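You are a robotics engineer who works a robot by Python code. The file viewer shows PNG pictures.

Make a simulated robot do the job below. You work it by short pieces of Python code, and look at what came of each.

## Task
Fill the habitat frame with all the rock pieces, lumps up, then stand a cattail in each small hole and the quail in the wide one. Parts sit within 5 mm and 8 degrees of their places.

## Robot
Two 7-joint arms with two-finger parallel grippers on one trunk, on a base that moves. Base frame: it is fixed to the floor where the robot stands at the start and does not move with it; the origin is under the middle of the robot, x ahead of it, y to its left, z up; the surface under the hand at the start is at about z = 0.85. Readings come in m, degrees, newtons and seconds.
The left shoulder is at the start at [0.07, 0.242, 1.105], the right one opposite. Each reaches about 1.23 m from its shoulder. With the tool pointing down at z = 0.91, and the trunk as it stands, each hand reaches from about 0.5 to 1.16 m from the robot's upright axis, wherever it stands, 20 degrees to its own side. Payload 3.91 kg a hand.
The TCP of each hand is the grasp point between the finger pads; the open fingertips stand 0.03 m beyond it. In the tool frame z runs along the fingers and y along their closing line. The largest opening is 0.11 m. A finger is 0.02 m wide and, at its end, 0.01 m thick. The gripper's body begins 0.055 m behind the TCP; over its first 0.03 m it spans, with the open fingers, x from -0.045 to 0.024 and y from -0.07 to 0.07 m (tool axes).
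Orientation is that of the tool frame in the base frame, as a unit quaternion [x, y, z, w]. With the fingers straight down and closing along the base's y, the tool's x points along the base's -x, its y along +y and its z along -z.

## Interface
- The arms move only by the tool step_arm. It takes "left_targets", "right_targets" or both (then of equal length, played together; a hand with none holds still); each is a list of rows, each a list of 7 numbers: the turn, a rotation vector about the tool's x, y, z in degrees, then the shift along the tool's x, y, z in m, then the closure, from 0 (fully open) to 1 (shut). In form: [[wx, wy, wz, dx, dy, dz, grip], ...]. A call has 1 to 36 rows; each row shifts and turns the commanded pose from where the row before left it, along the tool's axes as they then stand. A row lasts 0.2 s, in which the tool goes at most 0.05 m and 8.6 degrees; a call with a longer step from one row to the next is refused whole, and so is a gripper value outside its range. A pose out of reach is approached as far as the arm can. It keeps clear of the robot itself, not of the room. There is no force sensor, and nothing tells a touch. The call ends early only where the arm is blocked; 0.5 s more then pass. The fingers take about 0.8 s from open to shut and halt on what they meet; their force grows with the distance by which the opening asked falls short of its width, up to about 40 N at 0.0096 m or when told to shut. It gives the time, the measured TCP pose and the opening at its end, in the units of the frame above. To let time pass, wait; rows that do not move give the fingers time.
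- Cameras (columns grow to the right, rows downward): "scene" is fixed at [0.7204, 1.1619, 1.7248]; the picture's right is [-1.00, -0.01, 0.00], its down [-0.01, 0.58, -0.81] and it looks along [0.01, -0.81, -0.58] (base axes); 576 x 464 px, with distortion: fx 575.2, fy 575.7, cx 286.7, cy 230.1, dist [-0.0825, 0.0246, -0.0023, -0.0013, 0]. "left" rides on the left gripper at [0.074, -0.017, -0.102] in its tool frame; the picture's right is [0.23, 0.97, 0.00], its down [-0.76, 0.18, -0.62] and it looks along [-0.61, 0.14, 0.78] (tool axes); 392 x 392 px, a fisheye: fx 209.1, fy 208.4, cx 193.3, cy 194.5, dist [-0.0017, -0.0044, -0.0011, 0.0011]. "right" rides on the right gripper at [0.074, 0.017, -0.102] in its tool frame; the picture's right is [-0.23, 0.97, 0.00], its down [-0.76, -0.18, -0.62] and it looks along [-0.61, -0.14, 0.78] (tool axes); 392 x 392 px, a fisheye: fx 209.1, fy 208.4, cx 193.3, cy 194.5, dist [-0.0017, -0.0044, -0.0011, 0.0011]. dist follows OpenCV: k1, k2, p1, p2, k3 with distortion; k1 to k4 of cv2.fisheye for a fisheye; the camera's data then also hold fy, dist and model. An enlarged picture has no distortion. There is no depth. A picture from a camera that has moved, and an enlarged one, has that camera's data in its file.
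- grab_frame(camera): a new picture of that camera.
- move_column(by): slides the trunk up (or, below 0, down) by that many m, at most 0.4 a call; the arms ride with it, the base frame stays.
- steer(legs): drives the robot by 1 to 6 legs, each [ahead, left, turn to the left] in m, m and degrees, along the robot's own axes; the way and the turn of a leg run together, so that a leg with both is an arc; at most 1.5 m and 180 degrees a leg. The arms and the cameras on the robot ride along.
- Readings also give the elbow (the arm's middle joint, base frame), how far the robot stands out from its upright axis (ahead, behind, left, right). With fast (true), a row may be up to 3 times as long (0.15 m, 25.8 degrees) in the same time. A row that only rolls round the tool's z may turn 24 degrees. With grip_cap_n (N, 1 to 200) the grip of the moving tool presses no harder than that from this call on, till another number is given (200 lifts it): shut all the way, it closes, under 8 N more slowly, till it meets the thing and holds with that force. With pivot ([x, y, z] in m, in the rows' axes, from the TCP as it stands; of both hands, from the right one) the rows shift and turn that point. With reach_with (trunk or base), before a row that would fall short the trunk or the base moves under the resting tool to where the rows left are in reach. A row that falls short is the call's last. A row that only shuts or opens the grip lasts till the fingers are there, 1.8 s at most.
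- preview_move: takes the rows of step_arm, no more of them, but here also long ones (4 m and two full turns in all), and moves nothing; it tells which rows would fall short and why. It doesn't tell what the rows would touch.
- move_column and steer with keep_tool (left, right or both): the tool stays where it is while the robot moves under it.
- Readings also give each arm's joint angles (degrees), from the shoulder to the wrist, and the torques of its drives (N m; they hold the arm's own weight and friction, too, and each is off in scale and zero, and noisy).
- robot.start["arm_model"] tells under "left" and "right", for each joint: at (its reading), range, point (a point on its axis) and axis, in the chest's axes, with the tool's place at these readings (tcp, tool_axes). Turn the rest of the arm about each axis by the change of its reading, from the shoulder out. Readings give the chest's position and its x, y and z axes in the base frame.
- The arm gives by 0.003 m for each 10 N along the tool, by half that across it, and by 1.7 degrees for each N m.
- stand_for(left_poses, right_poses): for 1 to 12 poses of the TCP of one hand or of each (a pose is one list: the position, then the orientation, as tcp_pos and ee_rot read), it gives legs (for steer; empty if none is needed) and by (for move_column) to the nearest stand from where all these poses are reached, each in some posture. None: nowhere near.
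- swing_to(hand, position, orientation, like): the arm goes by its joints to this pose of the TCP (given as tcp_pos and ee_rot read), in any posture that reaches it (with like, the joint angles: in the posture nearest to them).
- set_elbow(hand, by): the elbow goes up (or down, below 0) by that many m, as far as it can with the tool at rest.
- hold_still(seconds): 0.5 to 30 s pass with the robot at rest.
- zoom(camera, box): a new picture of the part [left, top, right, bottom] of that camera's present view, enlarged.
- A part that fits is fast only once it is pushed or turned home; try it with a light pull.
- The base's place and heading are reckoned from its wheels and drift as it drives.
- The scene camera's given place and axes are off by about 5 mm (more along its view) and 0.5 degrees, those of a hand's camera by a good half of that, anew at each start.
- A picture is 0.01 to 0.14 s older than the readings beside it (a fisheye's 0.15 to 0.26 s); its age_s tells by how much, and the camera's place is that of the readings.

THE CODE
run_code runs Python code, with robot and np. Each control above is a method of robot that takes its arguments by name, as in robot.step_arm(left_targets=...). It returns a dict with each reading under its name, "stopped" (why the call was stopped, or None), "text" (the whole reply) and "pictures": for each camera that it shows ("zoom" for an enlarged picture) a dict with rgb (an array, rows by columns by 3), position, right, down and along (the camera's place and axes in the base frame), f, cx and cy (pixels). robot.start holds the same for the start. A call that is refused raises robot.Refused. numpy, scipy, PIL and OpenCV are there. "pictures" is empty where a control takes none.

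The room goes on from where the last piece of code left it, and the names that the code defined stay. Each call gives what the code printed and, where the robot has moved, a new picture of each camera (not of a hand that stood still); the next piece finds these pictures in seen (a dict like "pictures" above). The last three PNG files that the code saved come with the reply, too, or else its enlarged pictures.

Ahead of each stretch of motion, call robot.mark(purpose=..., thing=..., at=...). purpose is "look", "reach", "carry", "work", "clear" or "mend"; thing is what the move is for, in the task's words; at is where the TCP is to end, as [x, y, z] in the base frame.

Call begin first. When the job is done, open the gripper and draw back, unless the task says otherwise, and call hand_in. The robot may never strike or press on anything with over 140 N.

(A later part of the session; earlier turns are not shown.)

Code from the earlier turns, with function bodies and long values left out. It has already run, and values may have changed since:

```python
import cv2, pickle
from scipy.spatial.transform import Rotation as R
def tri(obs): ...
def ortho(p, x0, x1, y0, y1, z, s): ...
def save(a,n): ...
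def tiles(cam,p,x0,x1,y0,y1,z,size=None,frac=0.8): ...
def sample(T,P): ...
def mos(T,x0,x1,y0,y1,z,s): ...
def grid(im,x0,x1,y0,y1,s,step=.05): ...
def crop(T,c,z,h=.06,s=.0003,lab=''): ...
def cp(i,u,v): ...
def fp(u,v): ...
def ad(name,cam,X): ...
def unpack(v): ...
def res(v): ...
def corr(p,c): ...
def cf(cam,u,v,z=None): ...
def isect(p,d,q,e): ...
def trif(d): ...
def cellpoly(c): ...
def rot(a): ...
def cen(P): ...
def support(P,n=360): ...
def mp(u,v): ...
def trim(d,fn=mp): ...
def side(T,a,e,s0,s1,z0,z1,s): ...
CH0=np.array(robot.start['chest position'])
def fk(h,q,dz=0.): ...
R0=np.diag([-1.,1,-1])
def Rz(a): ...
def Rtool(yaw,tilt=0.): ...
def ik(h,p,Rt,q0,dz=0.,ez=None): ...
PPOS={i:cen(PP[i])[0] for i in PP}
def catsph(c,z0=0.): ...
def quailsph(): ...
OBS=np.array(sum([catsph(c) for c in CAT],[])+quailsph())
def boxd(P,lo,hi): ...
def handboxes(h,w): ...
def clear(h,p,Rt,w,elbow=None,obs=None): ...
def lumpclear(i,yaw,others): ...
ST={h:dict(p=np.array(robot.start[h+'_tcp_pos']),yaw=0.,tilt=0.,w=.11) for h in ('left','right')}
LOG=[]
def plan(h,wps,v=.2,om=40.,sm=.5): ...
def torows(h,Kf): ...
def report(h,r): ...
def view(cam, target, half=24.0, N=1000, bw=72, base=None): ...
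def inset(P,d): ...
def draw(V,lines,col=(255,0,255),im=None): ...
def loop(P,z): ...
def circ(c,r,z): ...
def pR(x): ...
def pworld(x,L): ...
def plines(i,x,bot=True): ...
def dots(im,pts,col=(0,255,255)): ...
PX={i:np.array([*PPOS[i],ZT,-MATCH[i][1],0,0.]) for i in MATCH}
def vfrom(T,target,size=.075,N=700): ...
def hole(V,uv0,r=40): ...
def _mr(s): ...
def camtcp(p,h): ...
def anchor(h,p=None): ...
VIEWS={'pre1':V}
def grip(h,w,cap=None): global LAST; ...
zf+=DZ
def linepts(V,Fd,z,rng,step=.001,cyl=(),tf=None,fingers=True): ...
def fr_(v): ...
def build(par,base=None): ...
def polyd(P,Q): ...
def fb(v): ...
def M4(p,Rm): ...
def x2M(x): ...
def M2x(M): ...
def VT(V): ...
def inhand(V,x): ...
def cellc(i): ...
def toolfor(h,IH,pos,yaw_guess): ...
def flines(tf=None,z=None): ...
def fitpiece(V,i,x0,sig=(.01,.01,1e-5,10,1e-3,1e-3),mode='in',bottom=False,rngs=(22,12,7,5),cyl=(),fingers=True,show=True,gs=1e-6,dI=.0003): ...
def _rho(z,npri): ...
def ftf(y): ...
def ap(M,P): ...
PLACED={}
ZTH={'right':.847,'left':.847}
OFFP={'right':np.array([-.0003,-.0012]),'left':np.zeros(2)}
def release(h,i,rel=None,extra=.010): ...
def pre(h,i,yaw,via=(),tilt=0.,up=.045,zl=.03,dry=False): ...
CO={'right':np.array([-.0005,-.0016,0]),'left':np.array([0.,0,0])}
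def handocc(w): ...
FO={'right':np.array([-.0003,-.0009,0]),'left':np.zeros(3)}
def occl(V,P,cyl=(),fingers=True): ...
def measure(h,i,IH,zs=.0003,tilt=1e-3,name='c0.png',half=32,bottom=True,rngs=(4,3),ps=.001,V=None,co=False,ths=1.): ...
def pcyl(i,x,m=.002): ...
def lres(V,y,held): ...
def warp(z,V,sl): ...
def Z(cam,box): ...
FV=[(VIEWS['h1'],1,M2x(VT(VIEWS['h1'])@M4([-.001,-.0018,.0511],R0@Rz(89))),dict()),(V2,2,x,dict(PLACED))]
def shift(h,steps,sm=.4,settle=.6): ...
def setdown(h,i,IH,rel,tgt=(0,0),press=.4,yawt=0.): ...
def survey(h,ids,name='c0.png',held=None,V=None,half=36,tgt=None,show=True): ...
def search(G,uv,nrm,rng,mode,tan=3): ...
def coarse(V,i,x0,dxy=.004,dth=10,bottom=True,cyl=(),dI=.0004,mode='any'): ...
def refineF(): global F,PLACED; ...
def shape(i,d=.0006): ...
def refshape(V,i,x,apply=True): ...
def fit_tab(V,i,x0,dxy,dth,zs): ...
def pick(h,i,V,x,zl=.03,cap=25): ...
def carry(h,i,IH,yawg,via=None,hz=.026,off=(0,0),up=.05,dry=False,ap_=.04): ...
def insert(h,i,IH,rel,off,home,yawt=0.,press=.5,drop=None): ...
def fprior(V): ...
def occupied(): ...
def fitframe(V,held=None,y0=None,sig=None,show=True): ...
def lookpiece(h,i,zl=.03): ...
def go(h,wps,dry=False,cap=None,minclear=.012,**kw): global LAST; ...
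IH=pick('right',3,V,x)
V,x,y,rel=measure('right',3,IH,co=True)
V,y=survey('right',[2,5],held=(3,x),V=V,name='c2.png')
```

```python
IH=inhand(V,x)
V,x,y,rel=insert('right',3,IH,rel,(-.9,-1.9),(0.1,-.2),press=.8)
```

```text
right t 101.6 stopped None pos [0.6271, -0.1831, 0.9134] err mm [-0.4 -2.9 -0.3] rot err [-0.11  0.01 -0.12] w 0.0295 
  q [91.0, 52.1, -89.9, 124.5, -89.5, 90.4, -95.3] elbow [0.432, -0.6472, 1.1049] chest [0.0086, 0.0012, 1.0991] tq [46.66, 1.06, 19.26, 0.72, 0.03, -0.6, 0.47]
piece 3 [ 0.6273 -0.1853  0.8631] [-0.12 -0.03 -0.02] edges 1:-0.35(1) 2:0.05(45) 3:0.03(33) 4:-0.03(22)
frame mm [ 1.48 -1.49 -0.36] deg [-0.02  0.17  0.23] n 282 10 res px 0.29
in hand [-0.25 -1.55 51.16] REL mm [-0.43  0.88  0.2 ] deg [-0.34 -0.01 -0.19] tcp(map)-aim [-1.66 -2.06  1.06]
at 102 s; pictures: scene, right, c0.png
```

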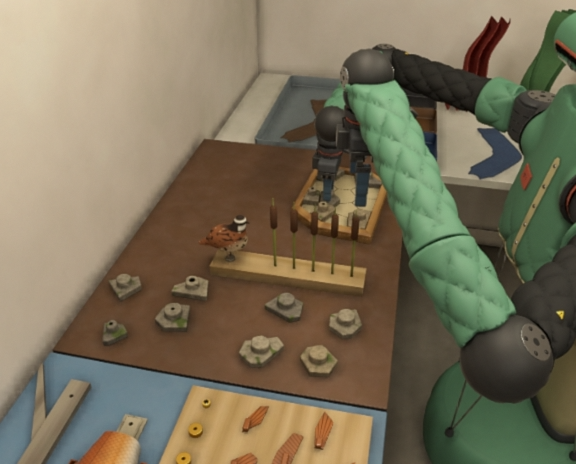

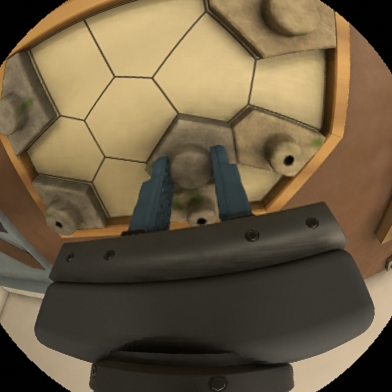

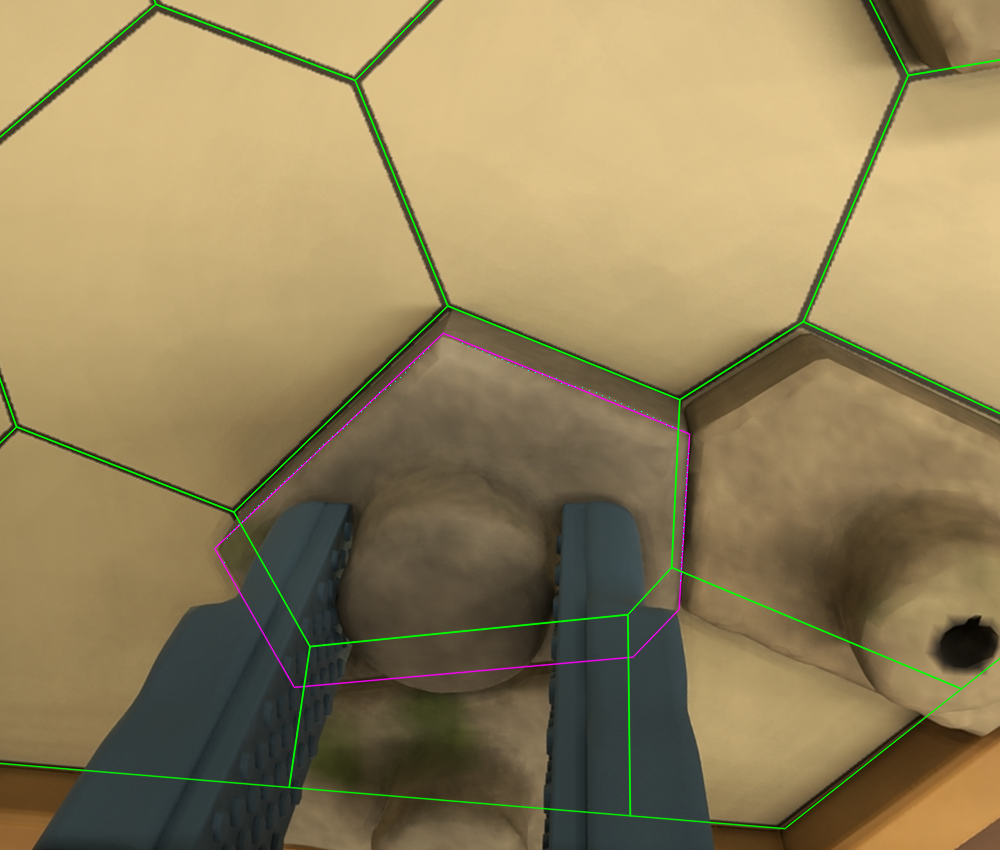

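```python
release('right',3,np.array([-.3,.7,0,-.3]))
def ikfree(h,p,Rt,dz,sw,q0):
    # posture with the elbow swung up by sw degrees from level
    sh=CH0+[.06,.243 if h=='left' else -.243,dz]; wr=p-Rt[:,2]*.19; D=np.linalg.norm(wr-sh); a=(.542**2-.5**2+D*D)/(2*D); rr=np.sqrt(max(.542**2-a*a,0)); u=(wr-sh)/D
    ez=sh[2]+a*u[2]+rr*np.sin(np.radians(sw))*np.sqrt(1-u[2]**2)
    q,e=ik(h,p-[.011,0,-.005],Rt,q0,dz,ez); return q,e,fk(h,q,dz)[2][3]
for dz,sw in ((0,0),(0,25),(.15,15),(.25,0)):
    print('dz',dz,'sw',sw)
    for nm,p,yaw,tl in (('P10',np.r_[PPOS[10],.898],0,0),('P10t',np.r_[PPOS[10],.898],0,-12),('P7',np.r_[PPOS[7],.898],0,-18),('c1',np.r_[cellc(10),.913],131,0),('c10',np.r_[cellc(7),.913],37,-18),('c8',np.r_[cellc(8),.913],174,0),('c5',np.r_[cellc(13),.913],150,0),('P8',np.r_[PPOS[8],.898],90,0),('P14',np.r_[PPOS[14],.898],60,0)):
        q,e,el=ikfree('left',p,Rtool(yaw,tl),dz,sw,[95,30,-95,90,-85,88,-120+yaw]); print('  ',nm,np.round(q),round(e,1),np.round(el,2),np.round(clear('left',p,Rtool(yaw,tl),.05,el),3))
```

```text
right t 102.4 stopped None pos [0.6273, -0.183, 0.9132] err mm [-0.2 -2.8 -0.5] rot err [ 0.    0.   -0.12] w 0.0395 
  q [90.9, 52.2, -89.9, 124.6, -89.5, 90.3, -95.4] elbow [0.432, -0.6472, 1.1049] chest [0.0089, 0.0015, 1.0991] tq [46.0, 2.25, 18.87, 1.15, 0.43, -0.32, 0.44]
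dz 0 sw 0
   P10 [  89.   21.  -89.   34.  -91.   90. -167.] 0.0 [0.59 0.4  1.1 ] [0.18  0.035]
   P10t [  89.   28.  -89.   49.  -95.   78. -159.] 0.0 [0.56 0.46 1.09] [0.185 0.047]
   P7 [  88.   21.  -89.   52. -101.   74. -148.] 0.0 [0.59 0.4  1.09] [0.069 0.016]
   c1 [ 90.  15. -89. 102. -90.  91.  38.] 0.0 [0.6  0.35 1.1 ] [-0.026  0.308]
   c10 [  89.   18.  -90.  118. -103.  103.  -45.] 0.0 [0.59 0.38 1.1 ] [-0.032  0.425]
   c8 [ 90.  12. -89. 117. -90.  90.  99.] 0.0 [0.61 0.32 1.1 ] [-0.025  0.455]
   c5 [ 90.   0. -90. 100. -90.  91.  70.] 0.0 [0.61 0.21 1.1 ] [-0.021  0.38 ]
   P8 [ 89.  32. -89.  75. -91.  90. -47.] 0.0 [0.55 0.5  1.1 ] [0.03  0.136]
   P14 [ 87.  69. -88. 117. -91.  90. -72.] 0.0 [0.29 0.74 1.1 ] [0.131 0.443]
dz 0 sw 25
   P10 [  94.   20. -107.   34.  -75.   85. -168.] 0.0 [0.59 0.39 1.13] [0.184 0.035]
   P10t [  98.   26. -114.   49.  -75.   69. -160.] 0.0 [0.57 0.45 1.16] [0.185 0.047]
   P7 [  98.   19. -113.   52.  -81.   64. -148.] 0.0 [0.59 0.39 1.17] [0.069 0.016]
   c1 [ 108.   12. -110.  102.  -75.   71.   35.] 0.0 [0.58 0.32 1.26] [0.063 0.308]
   c10 [ 110.   15. -110.  118.  -92.   81.  -42.] 0.0 [0.57 0.35 1.28] [0.062 0.425]
   c8 [ 110.    9. -108.  117.  -78.   69.   97.] 0.0 [0.58 0.29 1.28] [0.088 0.455]
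   c5 [ 108.   -2. -106.  100.  -75.   71.   67.] 0.0 [0.59 0.19 1.26] [0.109 0.38 ]
   P8 [ 105.   29. -117.   75.  -72.   75.  -49.] 0.0 [0.55 0.47 1.21] [0.03  0.136]
   P14 [ 131.   60. -142.  117.  -79.   68.  -74.] 0.0 [0.31 0.7  1.27] [0.131 0.443]
dz 0.15 sw 15
   P10 [  81.   17.  -91.   26.  -90.   81. -171.] 0.0 [0.59 0.37 1.17] [0.174 0.035]
   P10t [  85.   25. -102.   44.  -87.   65. -160.] 0.0 [0.57 0.44 1.2 ] [0.185 0.047]
   P7 [  85.   18. -104.   47.  -93.   60. -148.] 0.0 [0.59 0.38 1.2 ] [0.069 0.016]
   c1 [  92.   13. -109.  100.  -91.   72.   38.] 0.0 [0.61 0.33 1.27] [0.065 0.308]
   c10 [  93.   15. -111.  115. -108.   84.  -39.] 0.0 [0.6  0.35 1.27] [0.057 0.425]
   c8 [  93.    9. -110.  115.  -95.   71.  100.] 0.0 [0.61 0.29 1.27] [0.083 0.455]
   c5 [  92.   -3. -108.   98.  -90.   72.   70.] 0.0 [0.61 0.18 1.26] [0.113 0.38 ]
   P8 [  89.   29. -107.   72.  -86.   73.  -48.] 0.0 [0.56 0.48 1.23] [0.03  0.136]
   P14 [  96.   66. -116.  115.  -97.   70.  -71.] 0.0 [0.32 0.72 1.26] [0.131 0.443]
dz 0.25 sw 0
   P10 [  76.   14.  -93.   20.  -90.   73. -172.] 10.1 [0.59 0.34 1.22] [0.175 0.035]
   P10t [  74.   22.  -88.   35.  -99.   64. -165.] 0.0 [0.57 0.41 1.21] [0.185 0.047]
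   P7 [  74.   15.  -90.   39. -105.   60. -152.] 0.0 [0.58 0.35 1.21] [0.069 0.016]
   c1 [  76.   14. -100.   96. -105.   78.   36.] 0.0 [0.59 0.34 1.22] [0.04  0.308]
   c10 [  75.   17. -104.  111. -123.   91.  -44.] 0.0 [0.58 0.37 1.21] [0.029 0.425]
   c8 [  76.   11. -105.  111. -109.   79.   97.] 0.0 [0.59 0.31 1.22] [0.048 0.455]
   c5 [  76.   -1. -103.   94. -105.   78.   68.] 0.0 [0.59 0.2  1.22] [0.075 0.38 ]
   P8 [  74.   28.  -91.   67. -100.   77.  -50.] 0.0 [0.54 0.47 1.21] [0.03  0.136]
   P14 [  55.   64.  -77.  110. -110.   78.  -74.] 0.0 [0.29 0.71 1.21] [0.131 0.443]
at 102 s; pictures: scene, right
```

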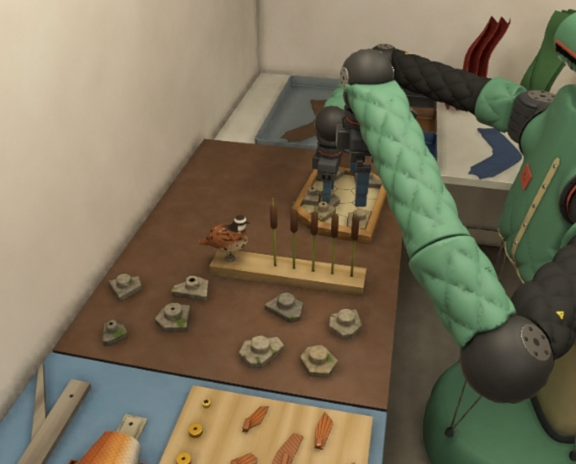

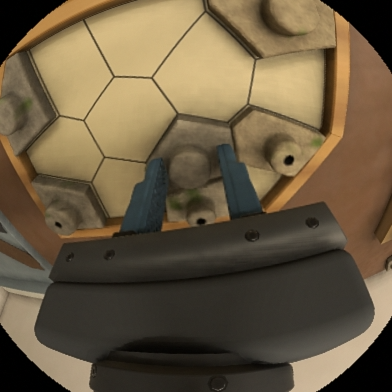

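```python
s=ST['right']['p']
robot.mark(purpose='clear',thing='rock piece',at=[.58,-.53,.99])
W=[dict(p=s+[0,0,.055],v=.12),dict(p=[.58,-.53,.99])]; go('right',W,dry=True); go('right',W)
robot.mark(purpose='reach',thing='rock piece',at=[*map(float,PPOS[10]),.898])
r=robot.move_column(by=.15,keep_tool='left'); LAST=r; print(r['text']); ST['right']['p']=ST['right']['p']+[0,0,.15]
```

```text
rows 14 clear [0.235 0.383] every row is in reach
right t 106.3 stopped None pos [0.5808, -0.5297, 0.9895] err mm [ 0.8  0.3 -0.5] rot err [-0.1   0.13 -0.12] w 0.0396 
  q [94.9, 85.7, -85.2, 120.3, -85.2, 98.0, -132.8] elbow [0.1465, -0.7796, 1.1123] chest [0.0083, -0.0022, 1.1011] tq [26.39, 0.04, 20.79, 0.39, 0.45, -0.21, 0.48]
t: 109.3
left_tcp_pos: [0.5993, 0.2277, 1.1931]
left_ee_rot: [-0.001, 1.0, 0.001, -0.001]
left_width: 0.11
left_joint angles: [86.7, 55.9, -68.7, 126.2, -80.6, 105.9, -108.8]
left_joint torques: [33.25, 0.37, 17.9, 0.23, 0.41, 0.18, 0.01]
left_elbow: [0.4039, 0.6714, 1.2437]
right_tcp_pos: [0.5808, -0.5304, 1.1378]
right_ee_rot: [0.106, 0.994, -0.001, -0.001]
right_width: 0.0396
right_joint angles: [96.8, 85.8, -87.1, 120.3, -85.0, 97.9, -132.8]
right_joint torques: [27.82, -1.43, 21.48, 0.11, 0.59, -0.04, 0.43]
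right_elbow: [0.1441, -0.7822, 1.2624]
trunk travel left (down, up): [-0.698, 0.242]
robot x, y, heading: [-0.0036, -0.0028, -0.2]
stands out: [0.657, 0.27, 0.757, 0.864]
chest position: [0.0088, -0.0013, 1.2497]
chest axes: [[1.0, 0.0, -0.0072], [0.0, 1.0, 0.0016], [0.0072, -0.0016, 1.0]]
at 109 s; pictures: scene, right
```

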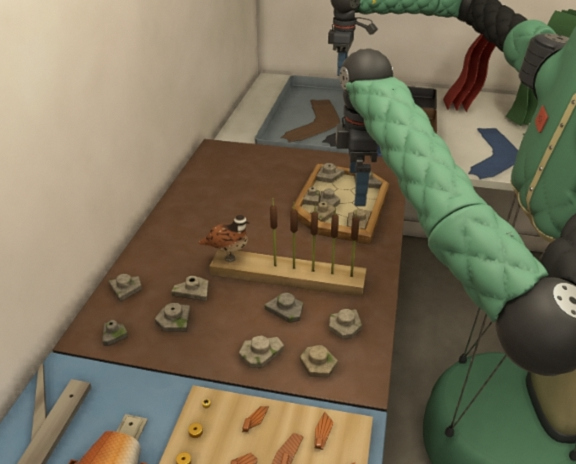

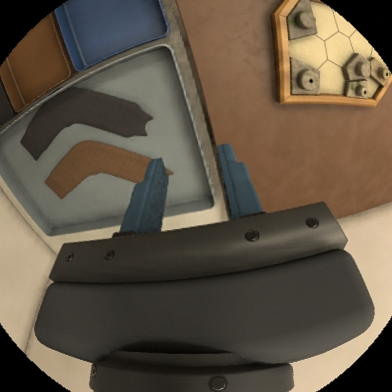

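```python
r=robot.set_elbow(hand='left',by=.22); LAST=r; report('left',r)
ST['left']['p']=np.array([.5993,.2288,1.194]); OFFP['left']=np.zeros(2)
def swivel(h,r=None):
    r=r or LAST; ch=np.array(r['chest position']); sh=ch+[.06,.243 if h=='left' else -.243,0]; Rt=R.from_quat(r[h+'_ee_rot']).as_matrix(); wr=np.array(r[h+'_tcp_pos'])-Rt[:,2]*.19
    u=(wr-sh)/np.linalg.norm(wr-sh); e=np.array(r[h+'_elbow'])-sh; e-=u*(e@u); up=np.array([0,0,1.])-u*u[2]; return round(float(np.degrees(np.arcsin(e@up/np.linalg.norm(e)/np.linalg.norm(up)))),1)
print(swivel('left'))
V,x=pre('left',10,8,up=0,via=[dict(p=[.93,.31,1.07],yaw=8,w=.05)]); print(swivel('left'))
```

```text
left t 111.9 stopped None pos [0.5986, 0.2274, 1.1935] err mm [-0.7 -1.4 -0.7] rot err [0.11 0.11 0.11] w 0.11 
  q [129.0, 54.3, -119.0, 126.3, -70.2, 80.6, -115.3] elbow [0.3474, 0.6626, 1.4567] chest [0.0084, -0.0019, 1.2526] tq [29.64, -13.59, 17.11, -5.84, 0.39, 0.25, -0.08]
17.4
rows 19 clear [0.091 0.027] every row is in reach
left t 116.0 stopped None pos [1.0943, 0.3209, 0.9273] err mm [-0.5 -2.7 -0.7] rot err [-0.23 -0.02  0.02] w 0.044 
  q [88.8, 17.5, -115.0, 29.4, -67.9, 76.2, -162.3] elbow [0.5971, 0.3752, 1.227] chest [0.0133, -0.0037, 1.2538] tq [59.33, 0.44, 8.92, -6.1, 0.29, 0.07, -0.04]
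piece 10 [1.0945 0.3239 0.8443] [-131.05    0.     -0.  ] edges 0:0.17(23) 1:-0.13(39) 2:-0.10(6) 3:-0.22(20) 4:-0.60(27) 10:-0.21(23)
shape 10 [   1.0943    0.3236    0.8443 -130.8489] {'B1-B2': [-0.23, 0.14], 'B16-B1': [-0.65, -0.71]} res 0.096
piece 10 [1.0944 0.3236 0.8442] [-130.88    0.     -0.  ] edges 0:0.16(22) 1:-0.00(39) 2:0.13(6) 3:-0.06(21) 4:-0.00(29) 10:-0.25(22)
piece minus tcp mm [ -1.3   2.1 -81.6] map diff [-0.4 -0. ]
25.2
at 116 s; pictures: scene, left, c0.png
```

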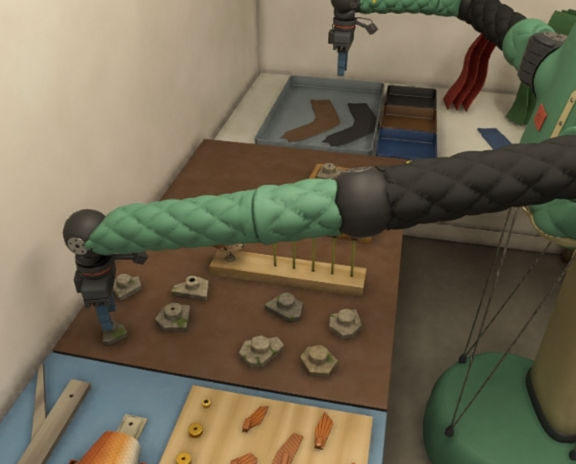

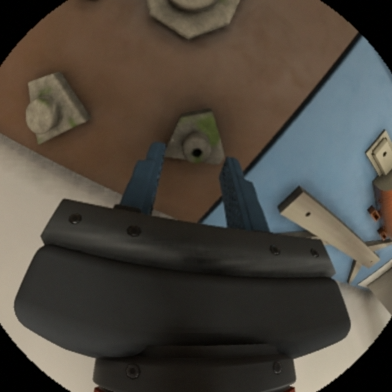

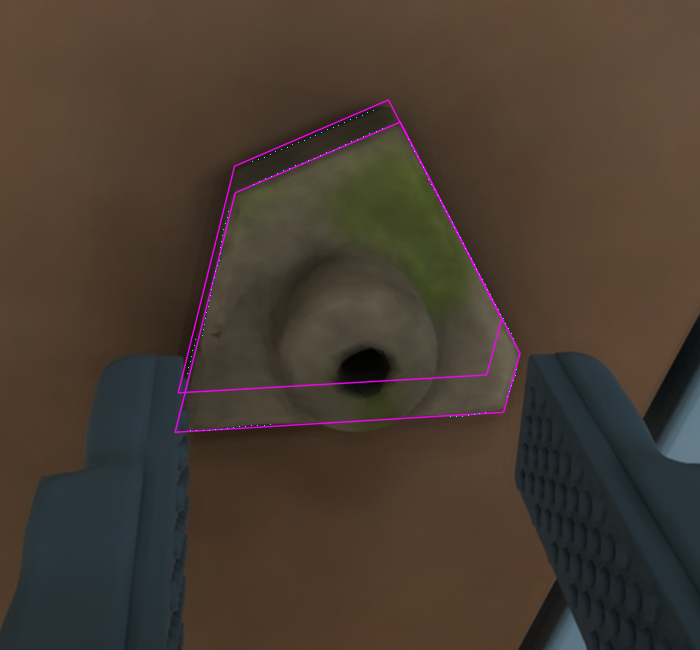

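```python
def tipl(T,w): return [ap(T,np.array([[-.01,s*w/2,.03],[.01,s*w/2,.03],[.01,s*(w/2+.01),.03],[-.01,s*(w/2+.01),.03],[-.01,s*w/2,.03]])) for s in (-1,1)]
def bright(im,t=120): m=np.percentile(im,70); return (255*(im/255.)**(np.log(t/255)/np.log(m/255))).astype(np.uint8)
a=draw(V,tipl(VT(V),V['w']),im=bright(V['rgb']))[200:750,100:800]
Vr=VIEWS['pre5']; b=draw(Vr,tipl(VT(Vr),Vr['w']),im=bright(Vr['rgb']))[200:750,100:800]
save(np.hstack([a,b]),'c0.png')
zs=corr(Z('scene',[65,285,161,362]),'s'); T=M4(np.mean([VT(V)[:3,3],LAST['left_tcp_pos']],0),Rtool(8))
save(cv2.resize(draw(zs,tipl(T,.044)+plines(10,PX[10])),None,fx=1.6,fy=1.6),'c1.png'); print(T[:3,3],VT(V)[:3,3])
```

```text
[1.09498362 0.32121424 0.92655114] [1.09566724 0.32152849 0.92580227]
at 116 s; pictures: c0.png, c1.png
```

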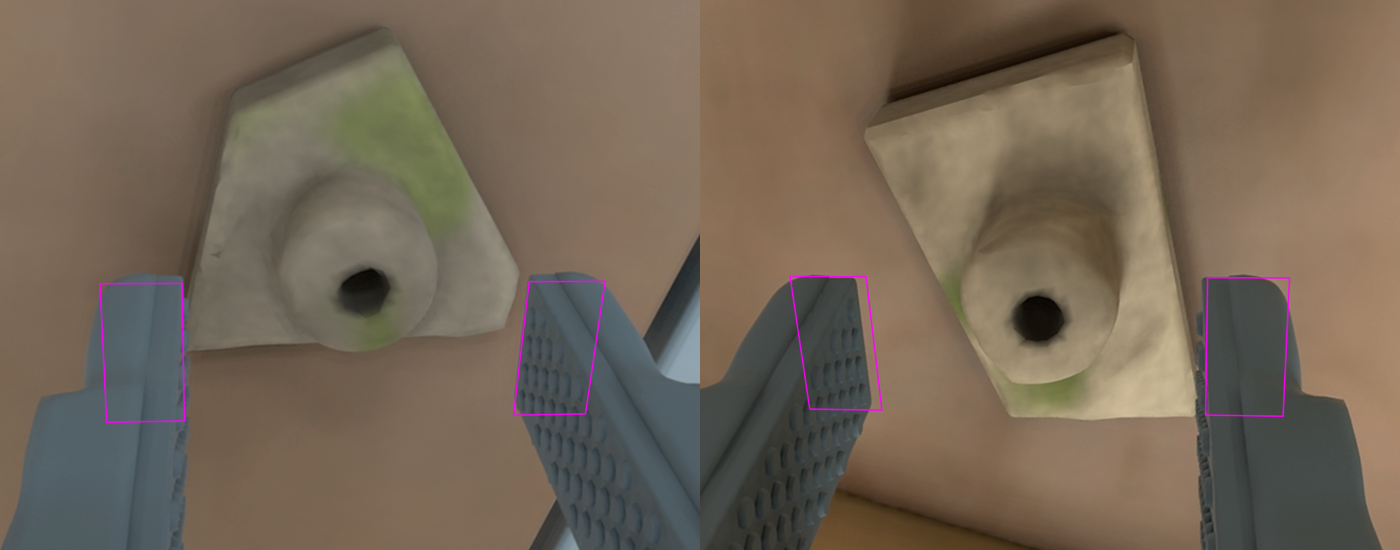

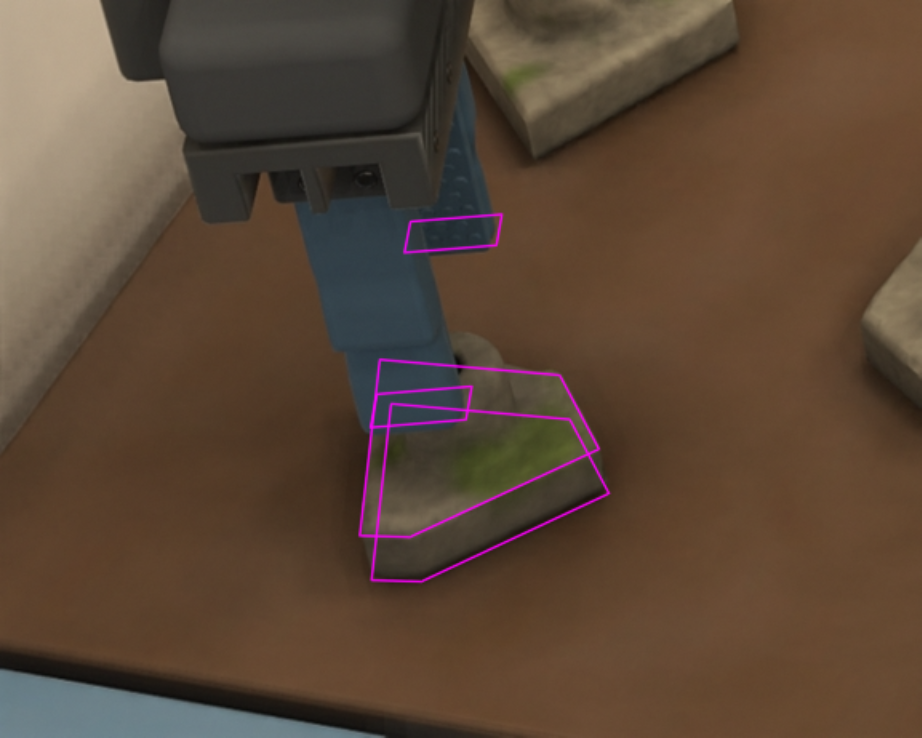

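```python
CO['left']=np.array([.0003,.0001,0]); FO['left']=np.array([.0009,.0001,0]); ZTH['left']=.846
def elbow_at(h,p,Rt,sw):
    sh=np.array(LAST['chest position'])+[.06,.243 if h=='left' else -.243,0]; wr=p-Rt[:,2]*.19; D=min(np.linalg.norm(wr-sh),1.04); u=(wr-sh)/np.linalg.norm(wr-sh); a=(.542**2-.5**2+D*D)/(2*D); rr=np.sqrt(max(.542**2-a*a,0))
    o=np.cross([0,0,1.],u); o/=np.linalg.norm(o); up=np.cross(u,o); o=o*(1 if h=='left' else -1)
    return sh+a*u+rr*(np.cos(np.radians(sw))*o+np.sin(np.radians(sw))*up)
HELD={'left':None,'right':None}
def go(h,wps,dry=False,cap=None,minclear=.012,**kw):
    global LAST
    Kf=plan(h,wps,**kw); rows=torows(h,Kf)
    if dry:
        sw=min(swivel(h),20)-4; cl=[]
        for k in Kf:
            Rt=Rtool(k[3],k[4]); a=clear(h,k[:3],Rt,max(k[5],.03),elbow_at(h,k[:3],Rt,sw)); b=1.
            if HELD[h] is not None: b=(boxd((OBS[:,:3]-k[:3])@Rz(k[3]),*HELD[h])-OBS[:,3]).min()
            cl.append([*a,b])
        cl=np.array(cl); tx=robot.preview_move(**{h+'_targets':rows[:36]})['text']
        print('rows',len(rows),'clear',np.round(cl.min(0),3),'at rows',cl.argmin(0),tx); assert cl.min()>minclear and 'every row is in reach' in tx; return Kf
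    n=int(np.ceil(len(rows)/36)); cuts=[36*a for a in range(n)]+[len(rows)]
    for a,b in zip(cuts,cuts[1:]):
        ex={} if cap is None else dict(grip_cap_n=cap)
        r=robot.step_arm(**{h+'_targets':rows[a:b]},**ex); k=Kf[b-1]
        ST[h]=dict(p=k[:3].copy(),yaw=k[3],tilt=k[4],w=k[5]); LAST=r; LOG.append((h,dict(ST[h]),{x:y for x,y in r.items() if x!='pictures'}))
        if r['stopped'] or 'short' in r['text']:
            report(h,r); print(r['text']); raise RuntimeError('stopped')
    report(h,r); print('  swivel',swivel(h)); return r
PBOX=(np.array([-.052,-.052,-.053]),np.array([.052,.052,-.01]))
_save=save
def save(a,n): _save(bright(np.asarray(a).astype(np.uint8),115),n)
IH=pick('left',10,V,x); HELD['left']=PBOX
p,yaw=toolfor('left',IH,np.r_[cellc(10),zf+.026],139); s=ST['left']['p']
W=[dict(p=s+[-.003,0,.05],v=.12),dict(p=[.97,.21,1.09],yaw=40),dict(p=[.80,.0,1.10],yaw=95),dict(p=p+[0,0,.12],yaw=yaw),dict(t=.3)]
go('left',W,dry=True); go('left',W+[dict(p=p)],dry=True)
robot.mark(purpose='carry',thing='rock piece',at=(p-[0,0,.026]).tolist()); go('left',W[:-1])
```

```text
left t 117.3 stopped None pos [1.0954, 0.3277, 0.8981] err mm [1.6 2.  0.1] rot err [-0.23 -0.02  0.15] w 0.044 
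  q [86.4, 16.2, -114.5, 25.8, -68.0, 75.4, -164.2] elbow [0.5977, 0.36, 1.2061] chest [0.0128, -0.0037, 1.2538] tq [57.02, 0.11, 8.14, -5.79, 0.39, 0.23, -0.02]
  swivel 26.9
piece 10 [1.0946 0.3241 0.8465] [-130.78    0.     -0.  ] edges 0:0.20(22) 1:0.01(35) 3:-0.09(11) 4:0.42(10) 10:-0.36(22)
left t 118.7 stopped None pos [1.0933, 0.3253, 0.898] err mm [-0.5 -0.4  0. ] rot err [-0.12  0.11  0.15] w 0.022 
  q [86.4, 16.1, -114.6, 25.7, -68.0, 75.6, -164.2] elbow [0.5975, 0.3626, 1.2058] chest [0.0122, -0.0048, 1.2534] tq [55.56, -0.24, 7.26, -5.75, 0.22, 0.24, 0.0]
piece 10 [1.0925 0.3264 0.8464] [-1.306e+02  5.000e-02  2.100e-01] edges 0:0.22(22) 1:0.04(25) 4:0.29(10) 10:-0.33(22)
z [0.8981 0.898  0.8983 0.8985 0.898 ] in hand [ 1.17  0.19 52.13]
rows 24 clear [0.065 0.028 0.026] at rows [12  0 13] every row is in reach
rows 27 clear [0.065 0.028 0.026] at rows [12  0 13] every row is in reach
left t 124.6 stopped None pos [0.6741, -0.1438, 1.0626] err mm [-2.6  1.   1. ] rot err [ 0.25  0.03 -0.07] w 0.0217 
  q [125.9, 2.9, -130.5, 103.0, -54.6, 51.3, 32.7] elbow [0.5218, 0.2422, 1.5505] chest [0.011, -0.006, 1.2534] tq [41.85, 6.48, 13.41, -8.87, 0.34, 0.24, -0.05]
  swivel 50.5
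at 125 s; pictures: scene, left, c1.png
```

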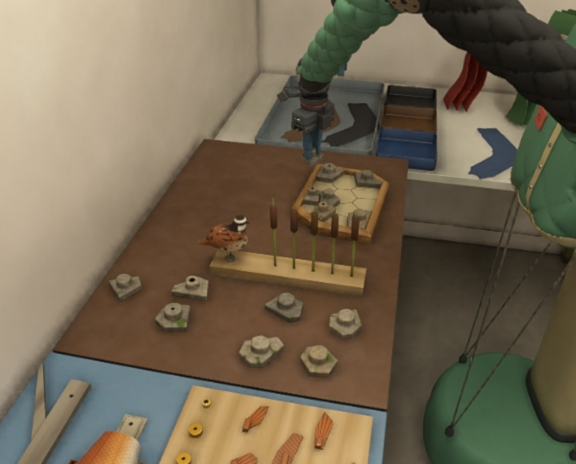

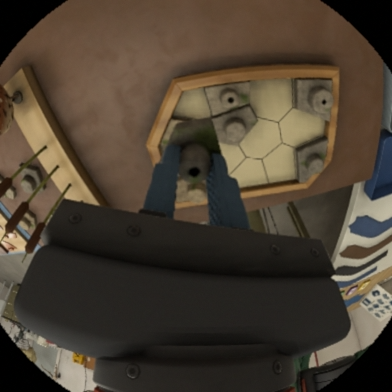

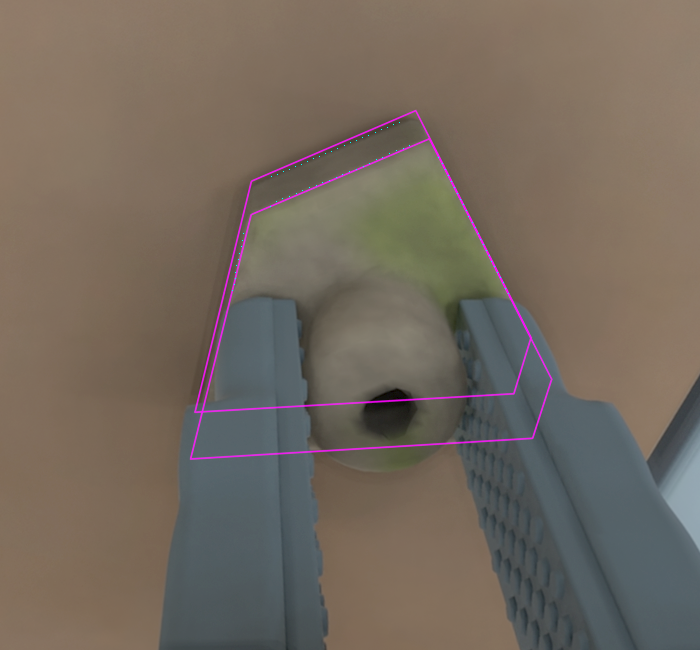

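```python
Vs=view('left',[.6,-.21,.865],half=27,N=1400); xh=M2x(VT(Vs)@IH)
Vs,y=survey('left',[1,3,4,5],held=(10,xh),V=Vs,name='c2.png')
go('left',[dict(p=p+[0,0,.03]),dict(p=p,v=.06),dict(t=1.0)])
V,x,y,rel=measure('left',10,IH,co=True); FV.append((V,10,x,dict(PLACED)))
```

```text
frame mm [-1.87  2.62 -1.39] deg [ 0.07 -0.34  0.04] n 300 9 res px 0.04
piece 1 [ 0.6166 -0.3212  0.8621] [ 0.03  0.07 -0.34] edges 0:-0.21(58) 1:0.18(29) 2:-0.06(62) 3:0.14(43)
  placed 1 [-0.32 -0.94] -0.01 pts 192
piece 3 [ 0.6232 -0.1814  0.8623] [ 0.52  0.07 -0.34] edges 0:-0.04(46) 1:0.03(23) 2:-0.24(22) 3:0.26(30) 4:-0.26(19) 5:0.22(1)
  placed 3 [-1.26  0.78] 0.48 pts 141
piece 4 [ 0.5082 -0.2888  0.8615] [-0.92  0.07 -0.34] edges 0:-0.01(59) 1:0.13(38) 2:-0.18(13) 3:0.15(10) 4:0.05(65)
  placed 4 [-0.27 -1.25] -0.96 pts 185
piece 5 [ 0.6685 -0.1923  0.8625] [ 0.18  0.07 -0.34] edges 0:0.09(59) 1:0.29(27) 2:0.17(33) 3:0.12(39)
  placed 5 [1.12 0.77] 0.14 pts 158
left t 127.2 stopped None pos [0.6751, -0.1451, 0.9419] err mm [-1.6 -0.3  0.3] rot err [ 0.15  0.07 -0.07] w 0.0217 
  q [115.1, 1.9, -131.8, 101.4, -67.0, 48.1, 39.8] elbow [0.5716, 0.2322, 1.4602] chest [0.0113, -0.0061, 1.253] tq [45.43, 4.91, 14.67, -5.37, 0.32, 0.11, -0.03]
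  swivel 46.2
piece 10 [ 0.6759 -0.1462  0.8908] [0.27 0.02 0.11] edges 0:0.17(8) 1:0.02(25) 4:0.48(1) 10:-0.08(22)
frame mm [-1.74  0.8  -2.92] deg [-0.06 -0.14  0.1 ] n 153 6 res px 0.05
in hand [ 1.19  0.81 52.13] REL mm [ 0.41 -1.44 30.08] deg [0.17 0.08 0.25] tcp(map)-aim [ 1.03 -1.11  4.08]
at 127 s; pictures: scene, left, c2.png, c0.png
```

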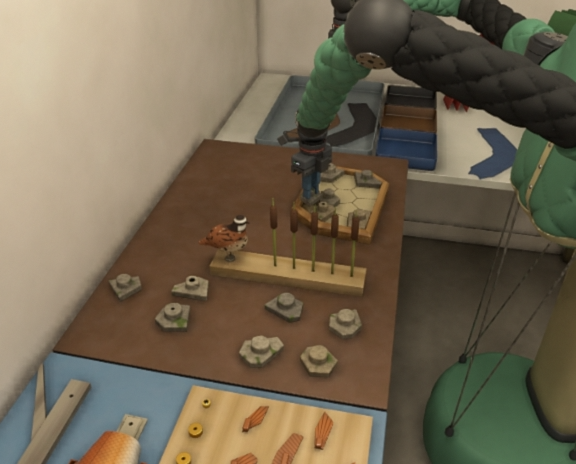

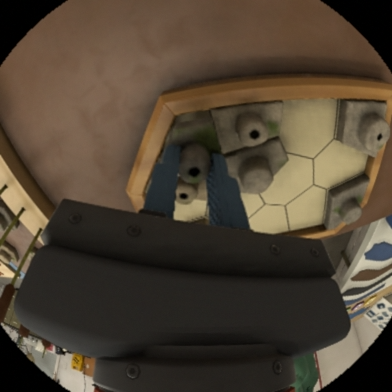

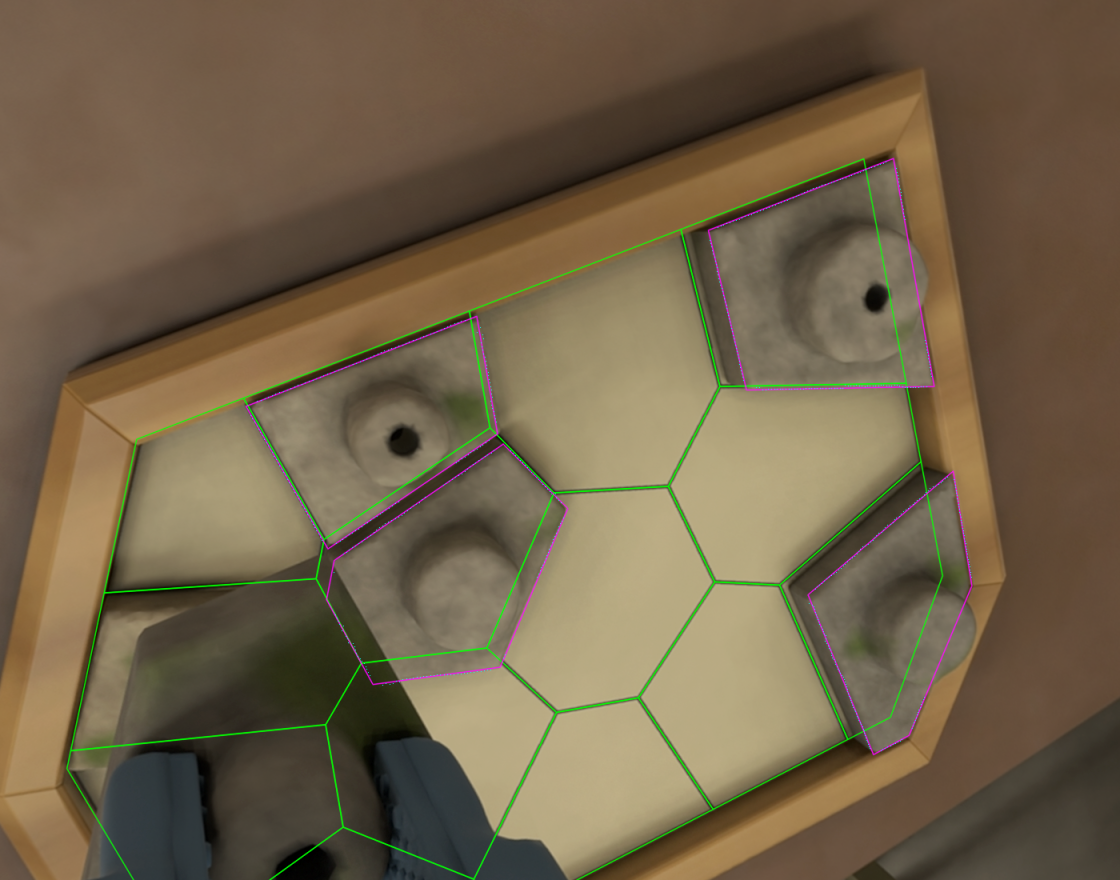

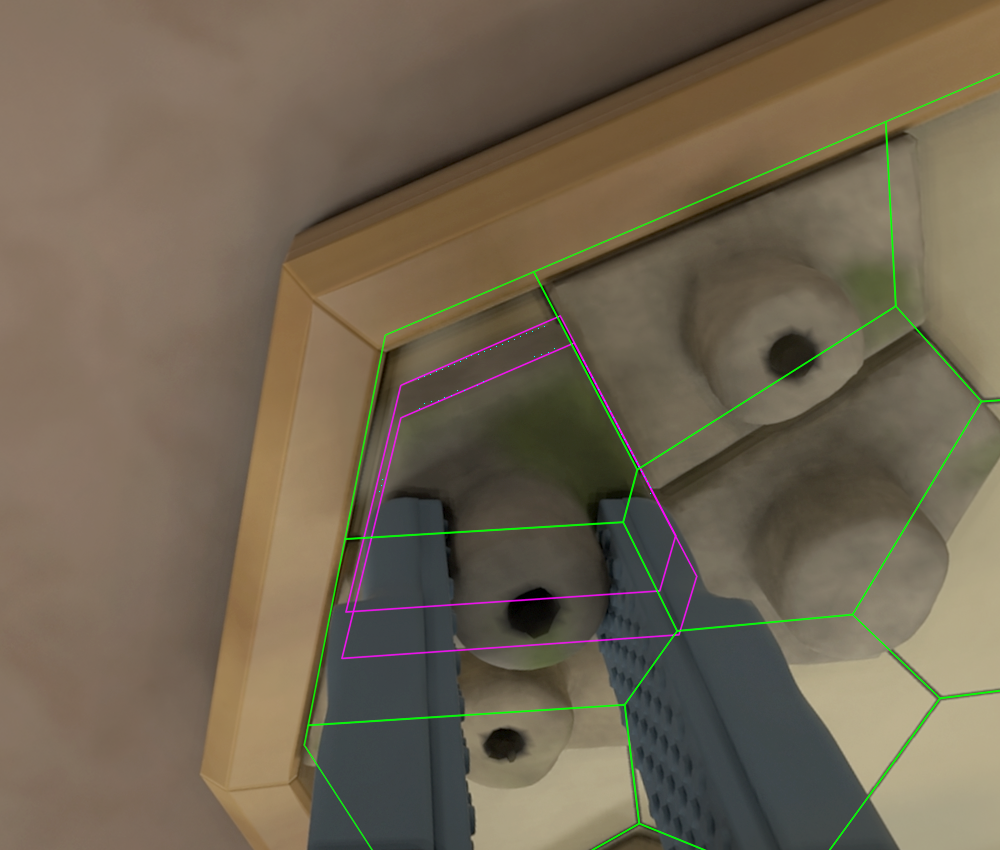

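```python
x1=fitpiece(Vs,10,M2x(VT(Vs)@IH),sig=(.001,.001,.0003,1,1e-3,1e-3),mode='any',bottom=True,rngs=(4,3)); print('in hand high',np.round(inhand(Vs,x1)[:3,3]*1000,2),np.round(M2x(M4([0,0,0],R0)@inhand(Vs,x1))[3],2),'table',np.round(IH[:3,3]*1000,2),np.round(M2x(M4([0,0,0],R0)@IH)[3],2))
xh=M2x(VT(V)@IH); keep=dict(PLACED)
_,y=survey('left',[5,3,2],held=(10,xh),V=V,name='c2.png')
M=ftf(y); ims=[draw(V,plines(10,xh)+sum([plines(j,M2x(M@x2M(PLACED[j])),False) for j in (5,3,2)],[]))[400:950,450:950]]
ims.append(V['rgb'][400:950,450:950])
save(cv2.resize(np.hstack(ims),None,fx=1.5,fy=1.5,interpolation=cv2.INTER_CUBIC),'c0.png')
M=ftf(fitframe(Vs,(10,x1))); save(cv2.resize(draw(Vs,plines(10,M2x(VT(Vs)@IH))+plines(2,M2x(M@x2M(keep[2]))))[560:1100,0:640],None,fx=1.5,fy=1.5,interpolation=cv2.INTER_CUBIC),'c1.png')
```

```text
piece 10 [ 0.6759 -0.1438  1.0109] [-0.24  0.14 -0.05] edges 0:0.21(1) 1:0.03(24) 4:0.28(4) 10:-0.08(22)
in hand high [ 0.98  0.22 52.1 ] -139.04 table [ 1.17  0.19 52.13] -138.85
frame mm [-1.74  0.8  -2.92] deg [-0.06 -0.14  0.1 ] n 153 6 res px 0.05
piece 5 [ 0.6684 -0.1953  0.8607] [ 0.37 -0.06 -0.14] edges 0:0.05(59) 1:-0.03(25) 2:0.22(21) 3:0.37(1)
  placed 5 [ 0.92 -0.48] 0.27 pts 106
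piece 3 [ 0.6238 -0.1831  0.8606] [-0.29 -0.06 -0.14] edges 0:-0.02(22) 1:-0.06(23) 2:-0.02(17)
  placed 3 [-0.79  0.86] -0.38 pts 62
piece 2 too few points
  placed 2 [ 0.24 -0.06] -0.77 pts 62
frame mm [-1.87  2.62 -1.39] deg [ 0.07 -0.34  0.04] n 300 9 res px 0.04
at 127 s; pictures: c2.png, c0.png, c1.png
```

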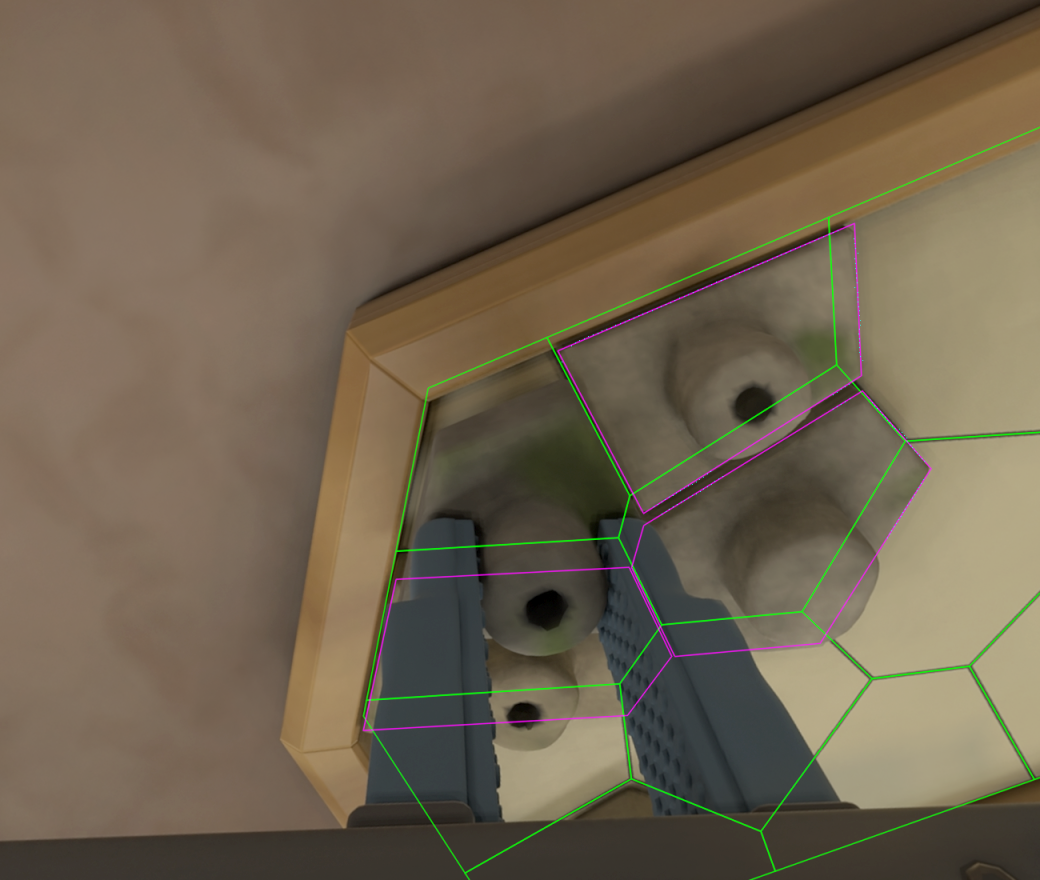

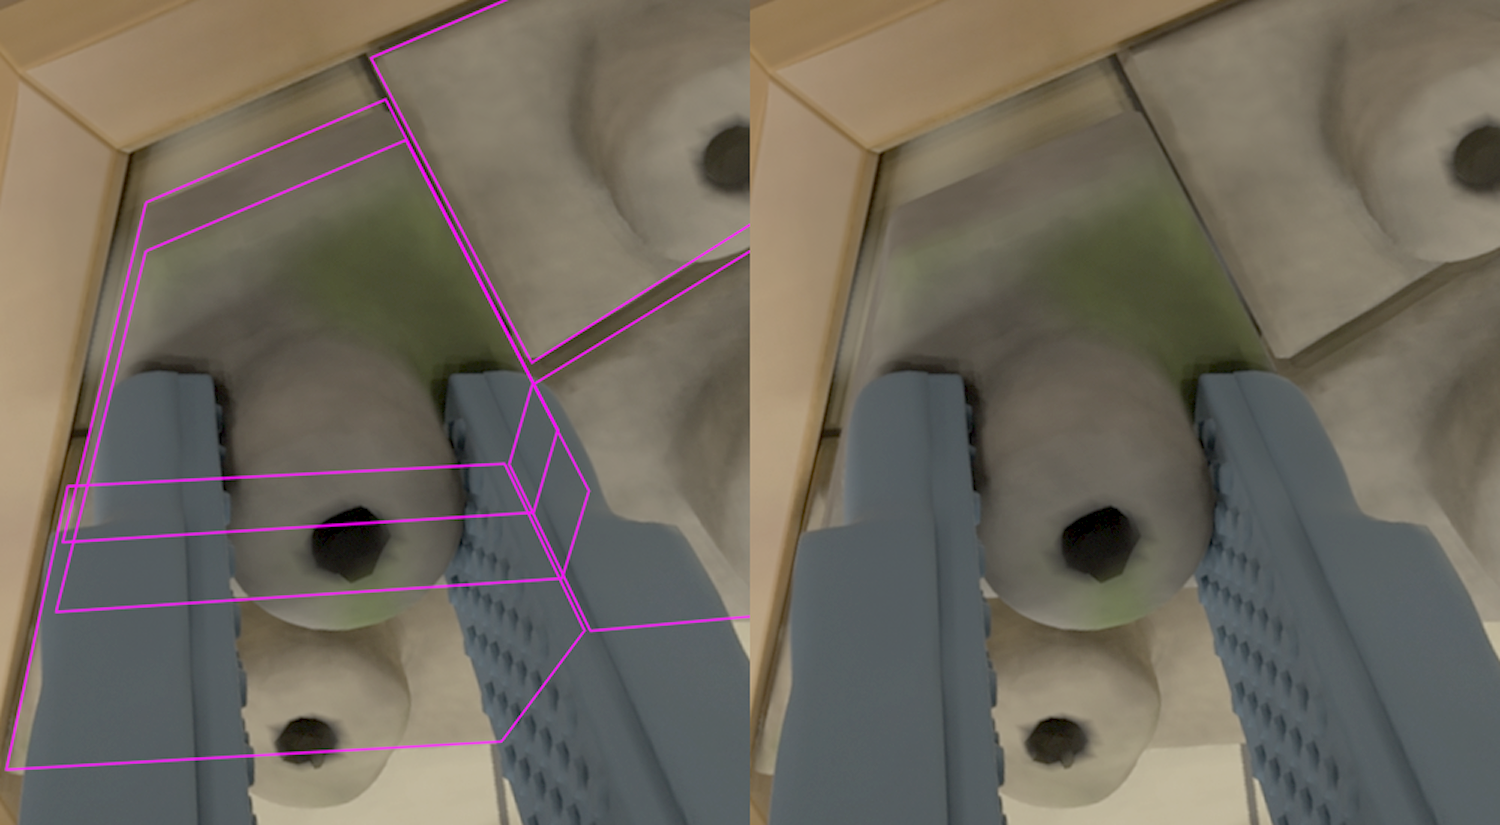

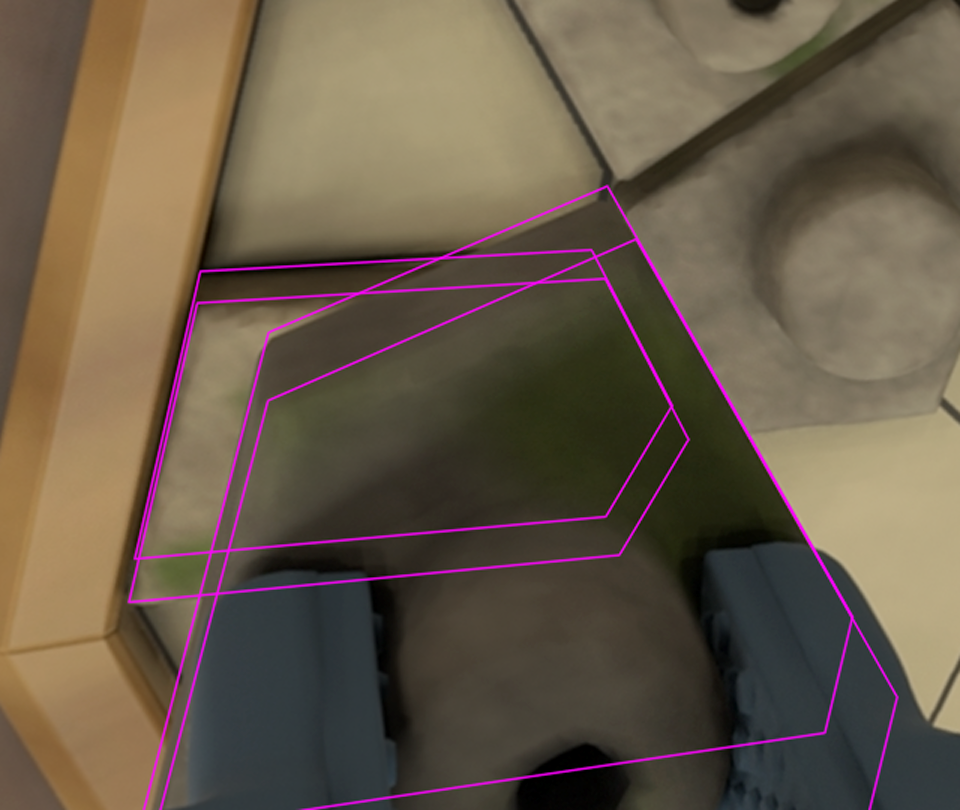

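```python
PLACED[5]=np.r_[cellc(5)+[.001,0],zf,.2,0,0]; PLACED[3]=np.r_[cellc(3)+[-.0007,.0008],zf,-.2,0,0]
def relof(V,i,IH,y):
    rel=M2x(np.linalg.inv(ftf(y))@VT(V)@IH); rel[:3]=(rel[:3]-np.r_[cellc(i),zf])*1000; return rel
rel=relof(V,10,IH,y); print(np.round(rel,2)); rel[:2]+=[.07,.4]
d=np.array([0.,0.])-rel[:2]; a=-.2-rel[3]
shift('left',[(*d,22-rel[2],a,.015),(*d,11-rel[2],a,.012)],settle=.6)
V,x,y,rel=measure('left',10,IH,bottom=False,ps=.0002,ths=.2); print('by grip',np.round(relof(V,10,IH,y),2))
keep=dict(PLACED); _,y=survey('left',[5,3],held=(10,x),V=V,name='c2.png'); PLACED=keep
vs=view('scene',np.r_[cellc(10),.88],half=2.5,N=600,bw=96); vr=view('right',np.r_[cellc(10),.88],half=7,N=600,bw=48); save(np.hstack([vs['rgb'],vr['rgb']]),'c2.png')
```

```text
[ 0.8  -0.97 30.08 -0.09  0.08  0.25]
left t 129.9 stopped None pos [0.6736, -0.1418, 0.9229] err mm [-2.2  2.4  0.4] rot err [0.25 0.03 0.04] w 0.0217 
  q [111.8, 3.3, -130.1, 101.2, -71.5, 49.7, 42.0] elbow [0.5829, 0.2443, 1.4343] chest [0.0114, -0.0061, 1.2532] tq [45.42, 3.34, 15.34, -4.11, 0.38, 0.15, -0.05]
  swivel 43.1
piece 10 [ 0.6746 -0.1437  0.8718] [-0.1  -0.01 -0.01] edges 0:-0.03(22) 1:-0.06(25) 4:0.29(10)
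frame mm [-2.39  0.8  -3.41] deg [-0.07 -0.12  0.04] n 81 5 res px 0.05
in hand [ 1.24  0.16 52.15] REL mm [-0.39  1.15 11.65] deg [-0.13  0.06  0.11] tcp(map)-aim [0.5  0.48 4.75]
by grip [-0.47  1.17 11.67 -0.12  0.06  0.11]
frame mm [-2.39  0.8  -3.41] deg [-0.07 -0.12  0.04] n 81 5 res px 0.05
piece 5 [ 0.6679 -0.1952  0.8602] [ 0.23 -0.07 -0.12] edges 0:0.08(59) 1:0.25(26) 2:0.39(18) 3:0.14(35)
  placed 5 [ 1.   -0.29] 0.19 pts 138
piece 3 [ 0.6231 -0.1833  0.8601] [-0.5  -0.07 -0.12] edges 0:-0.02(21) 1:0.03(23) 2:-0.06(16)
  placed 3 [-0.82  0.71] -0.53 pts 60
at 130 s; pictures: scene, left, c0.png, c2.png
```

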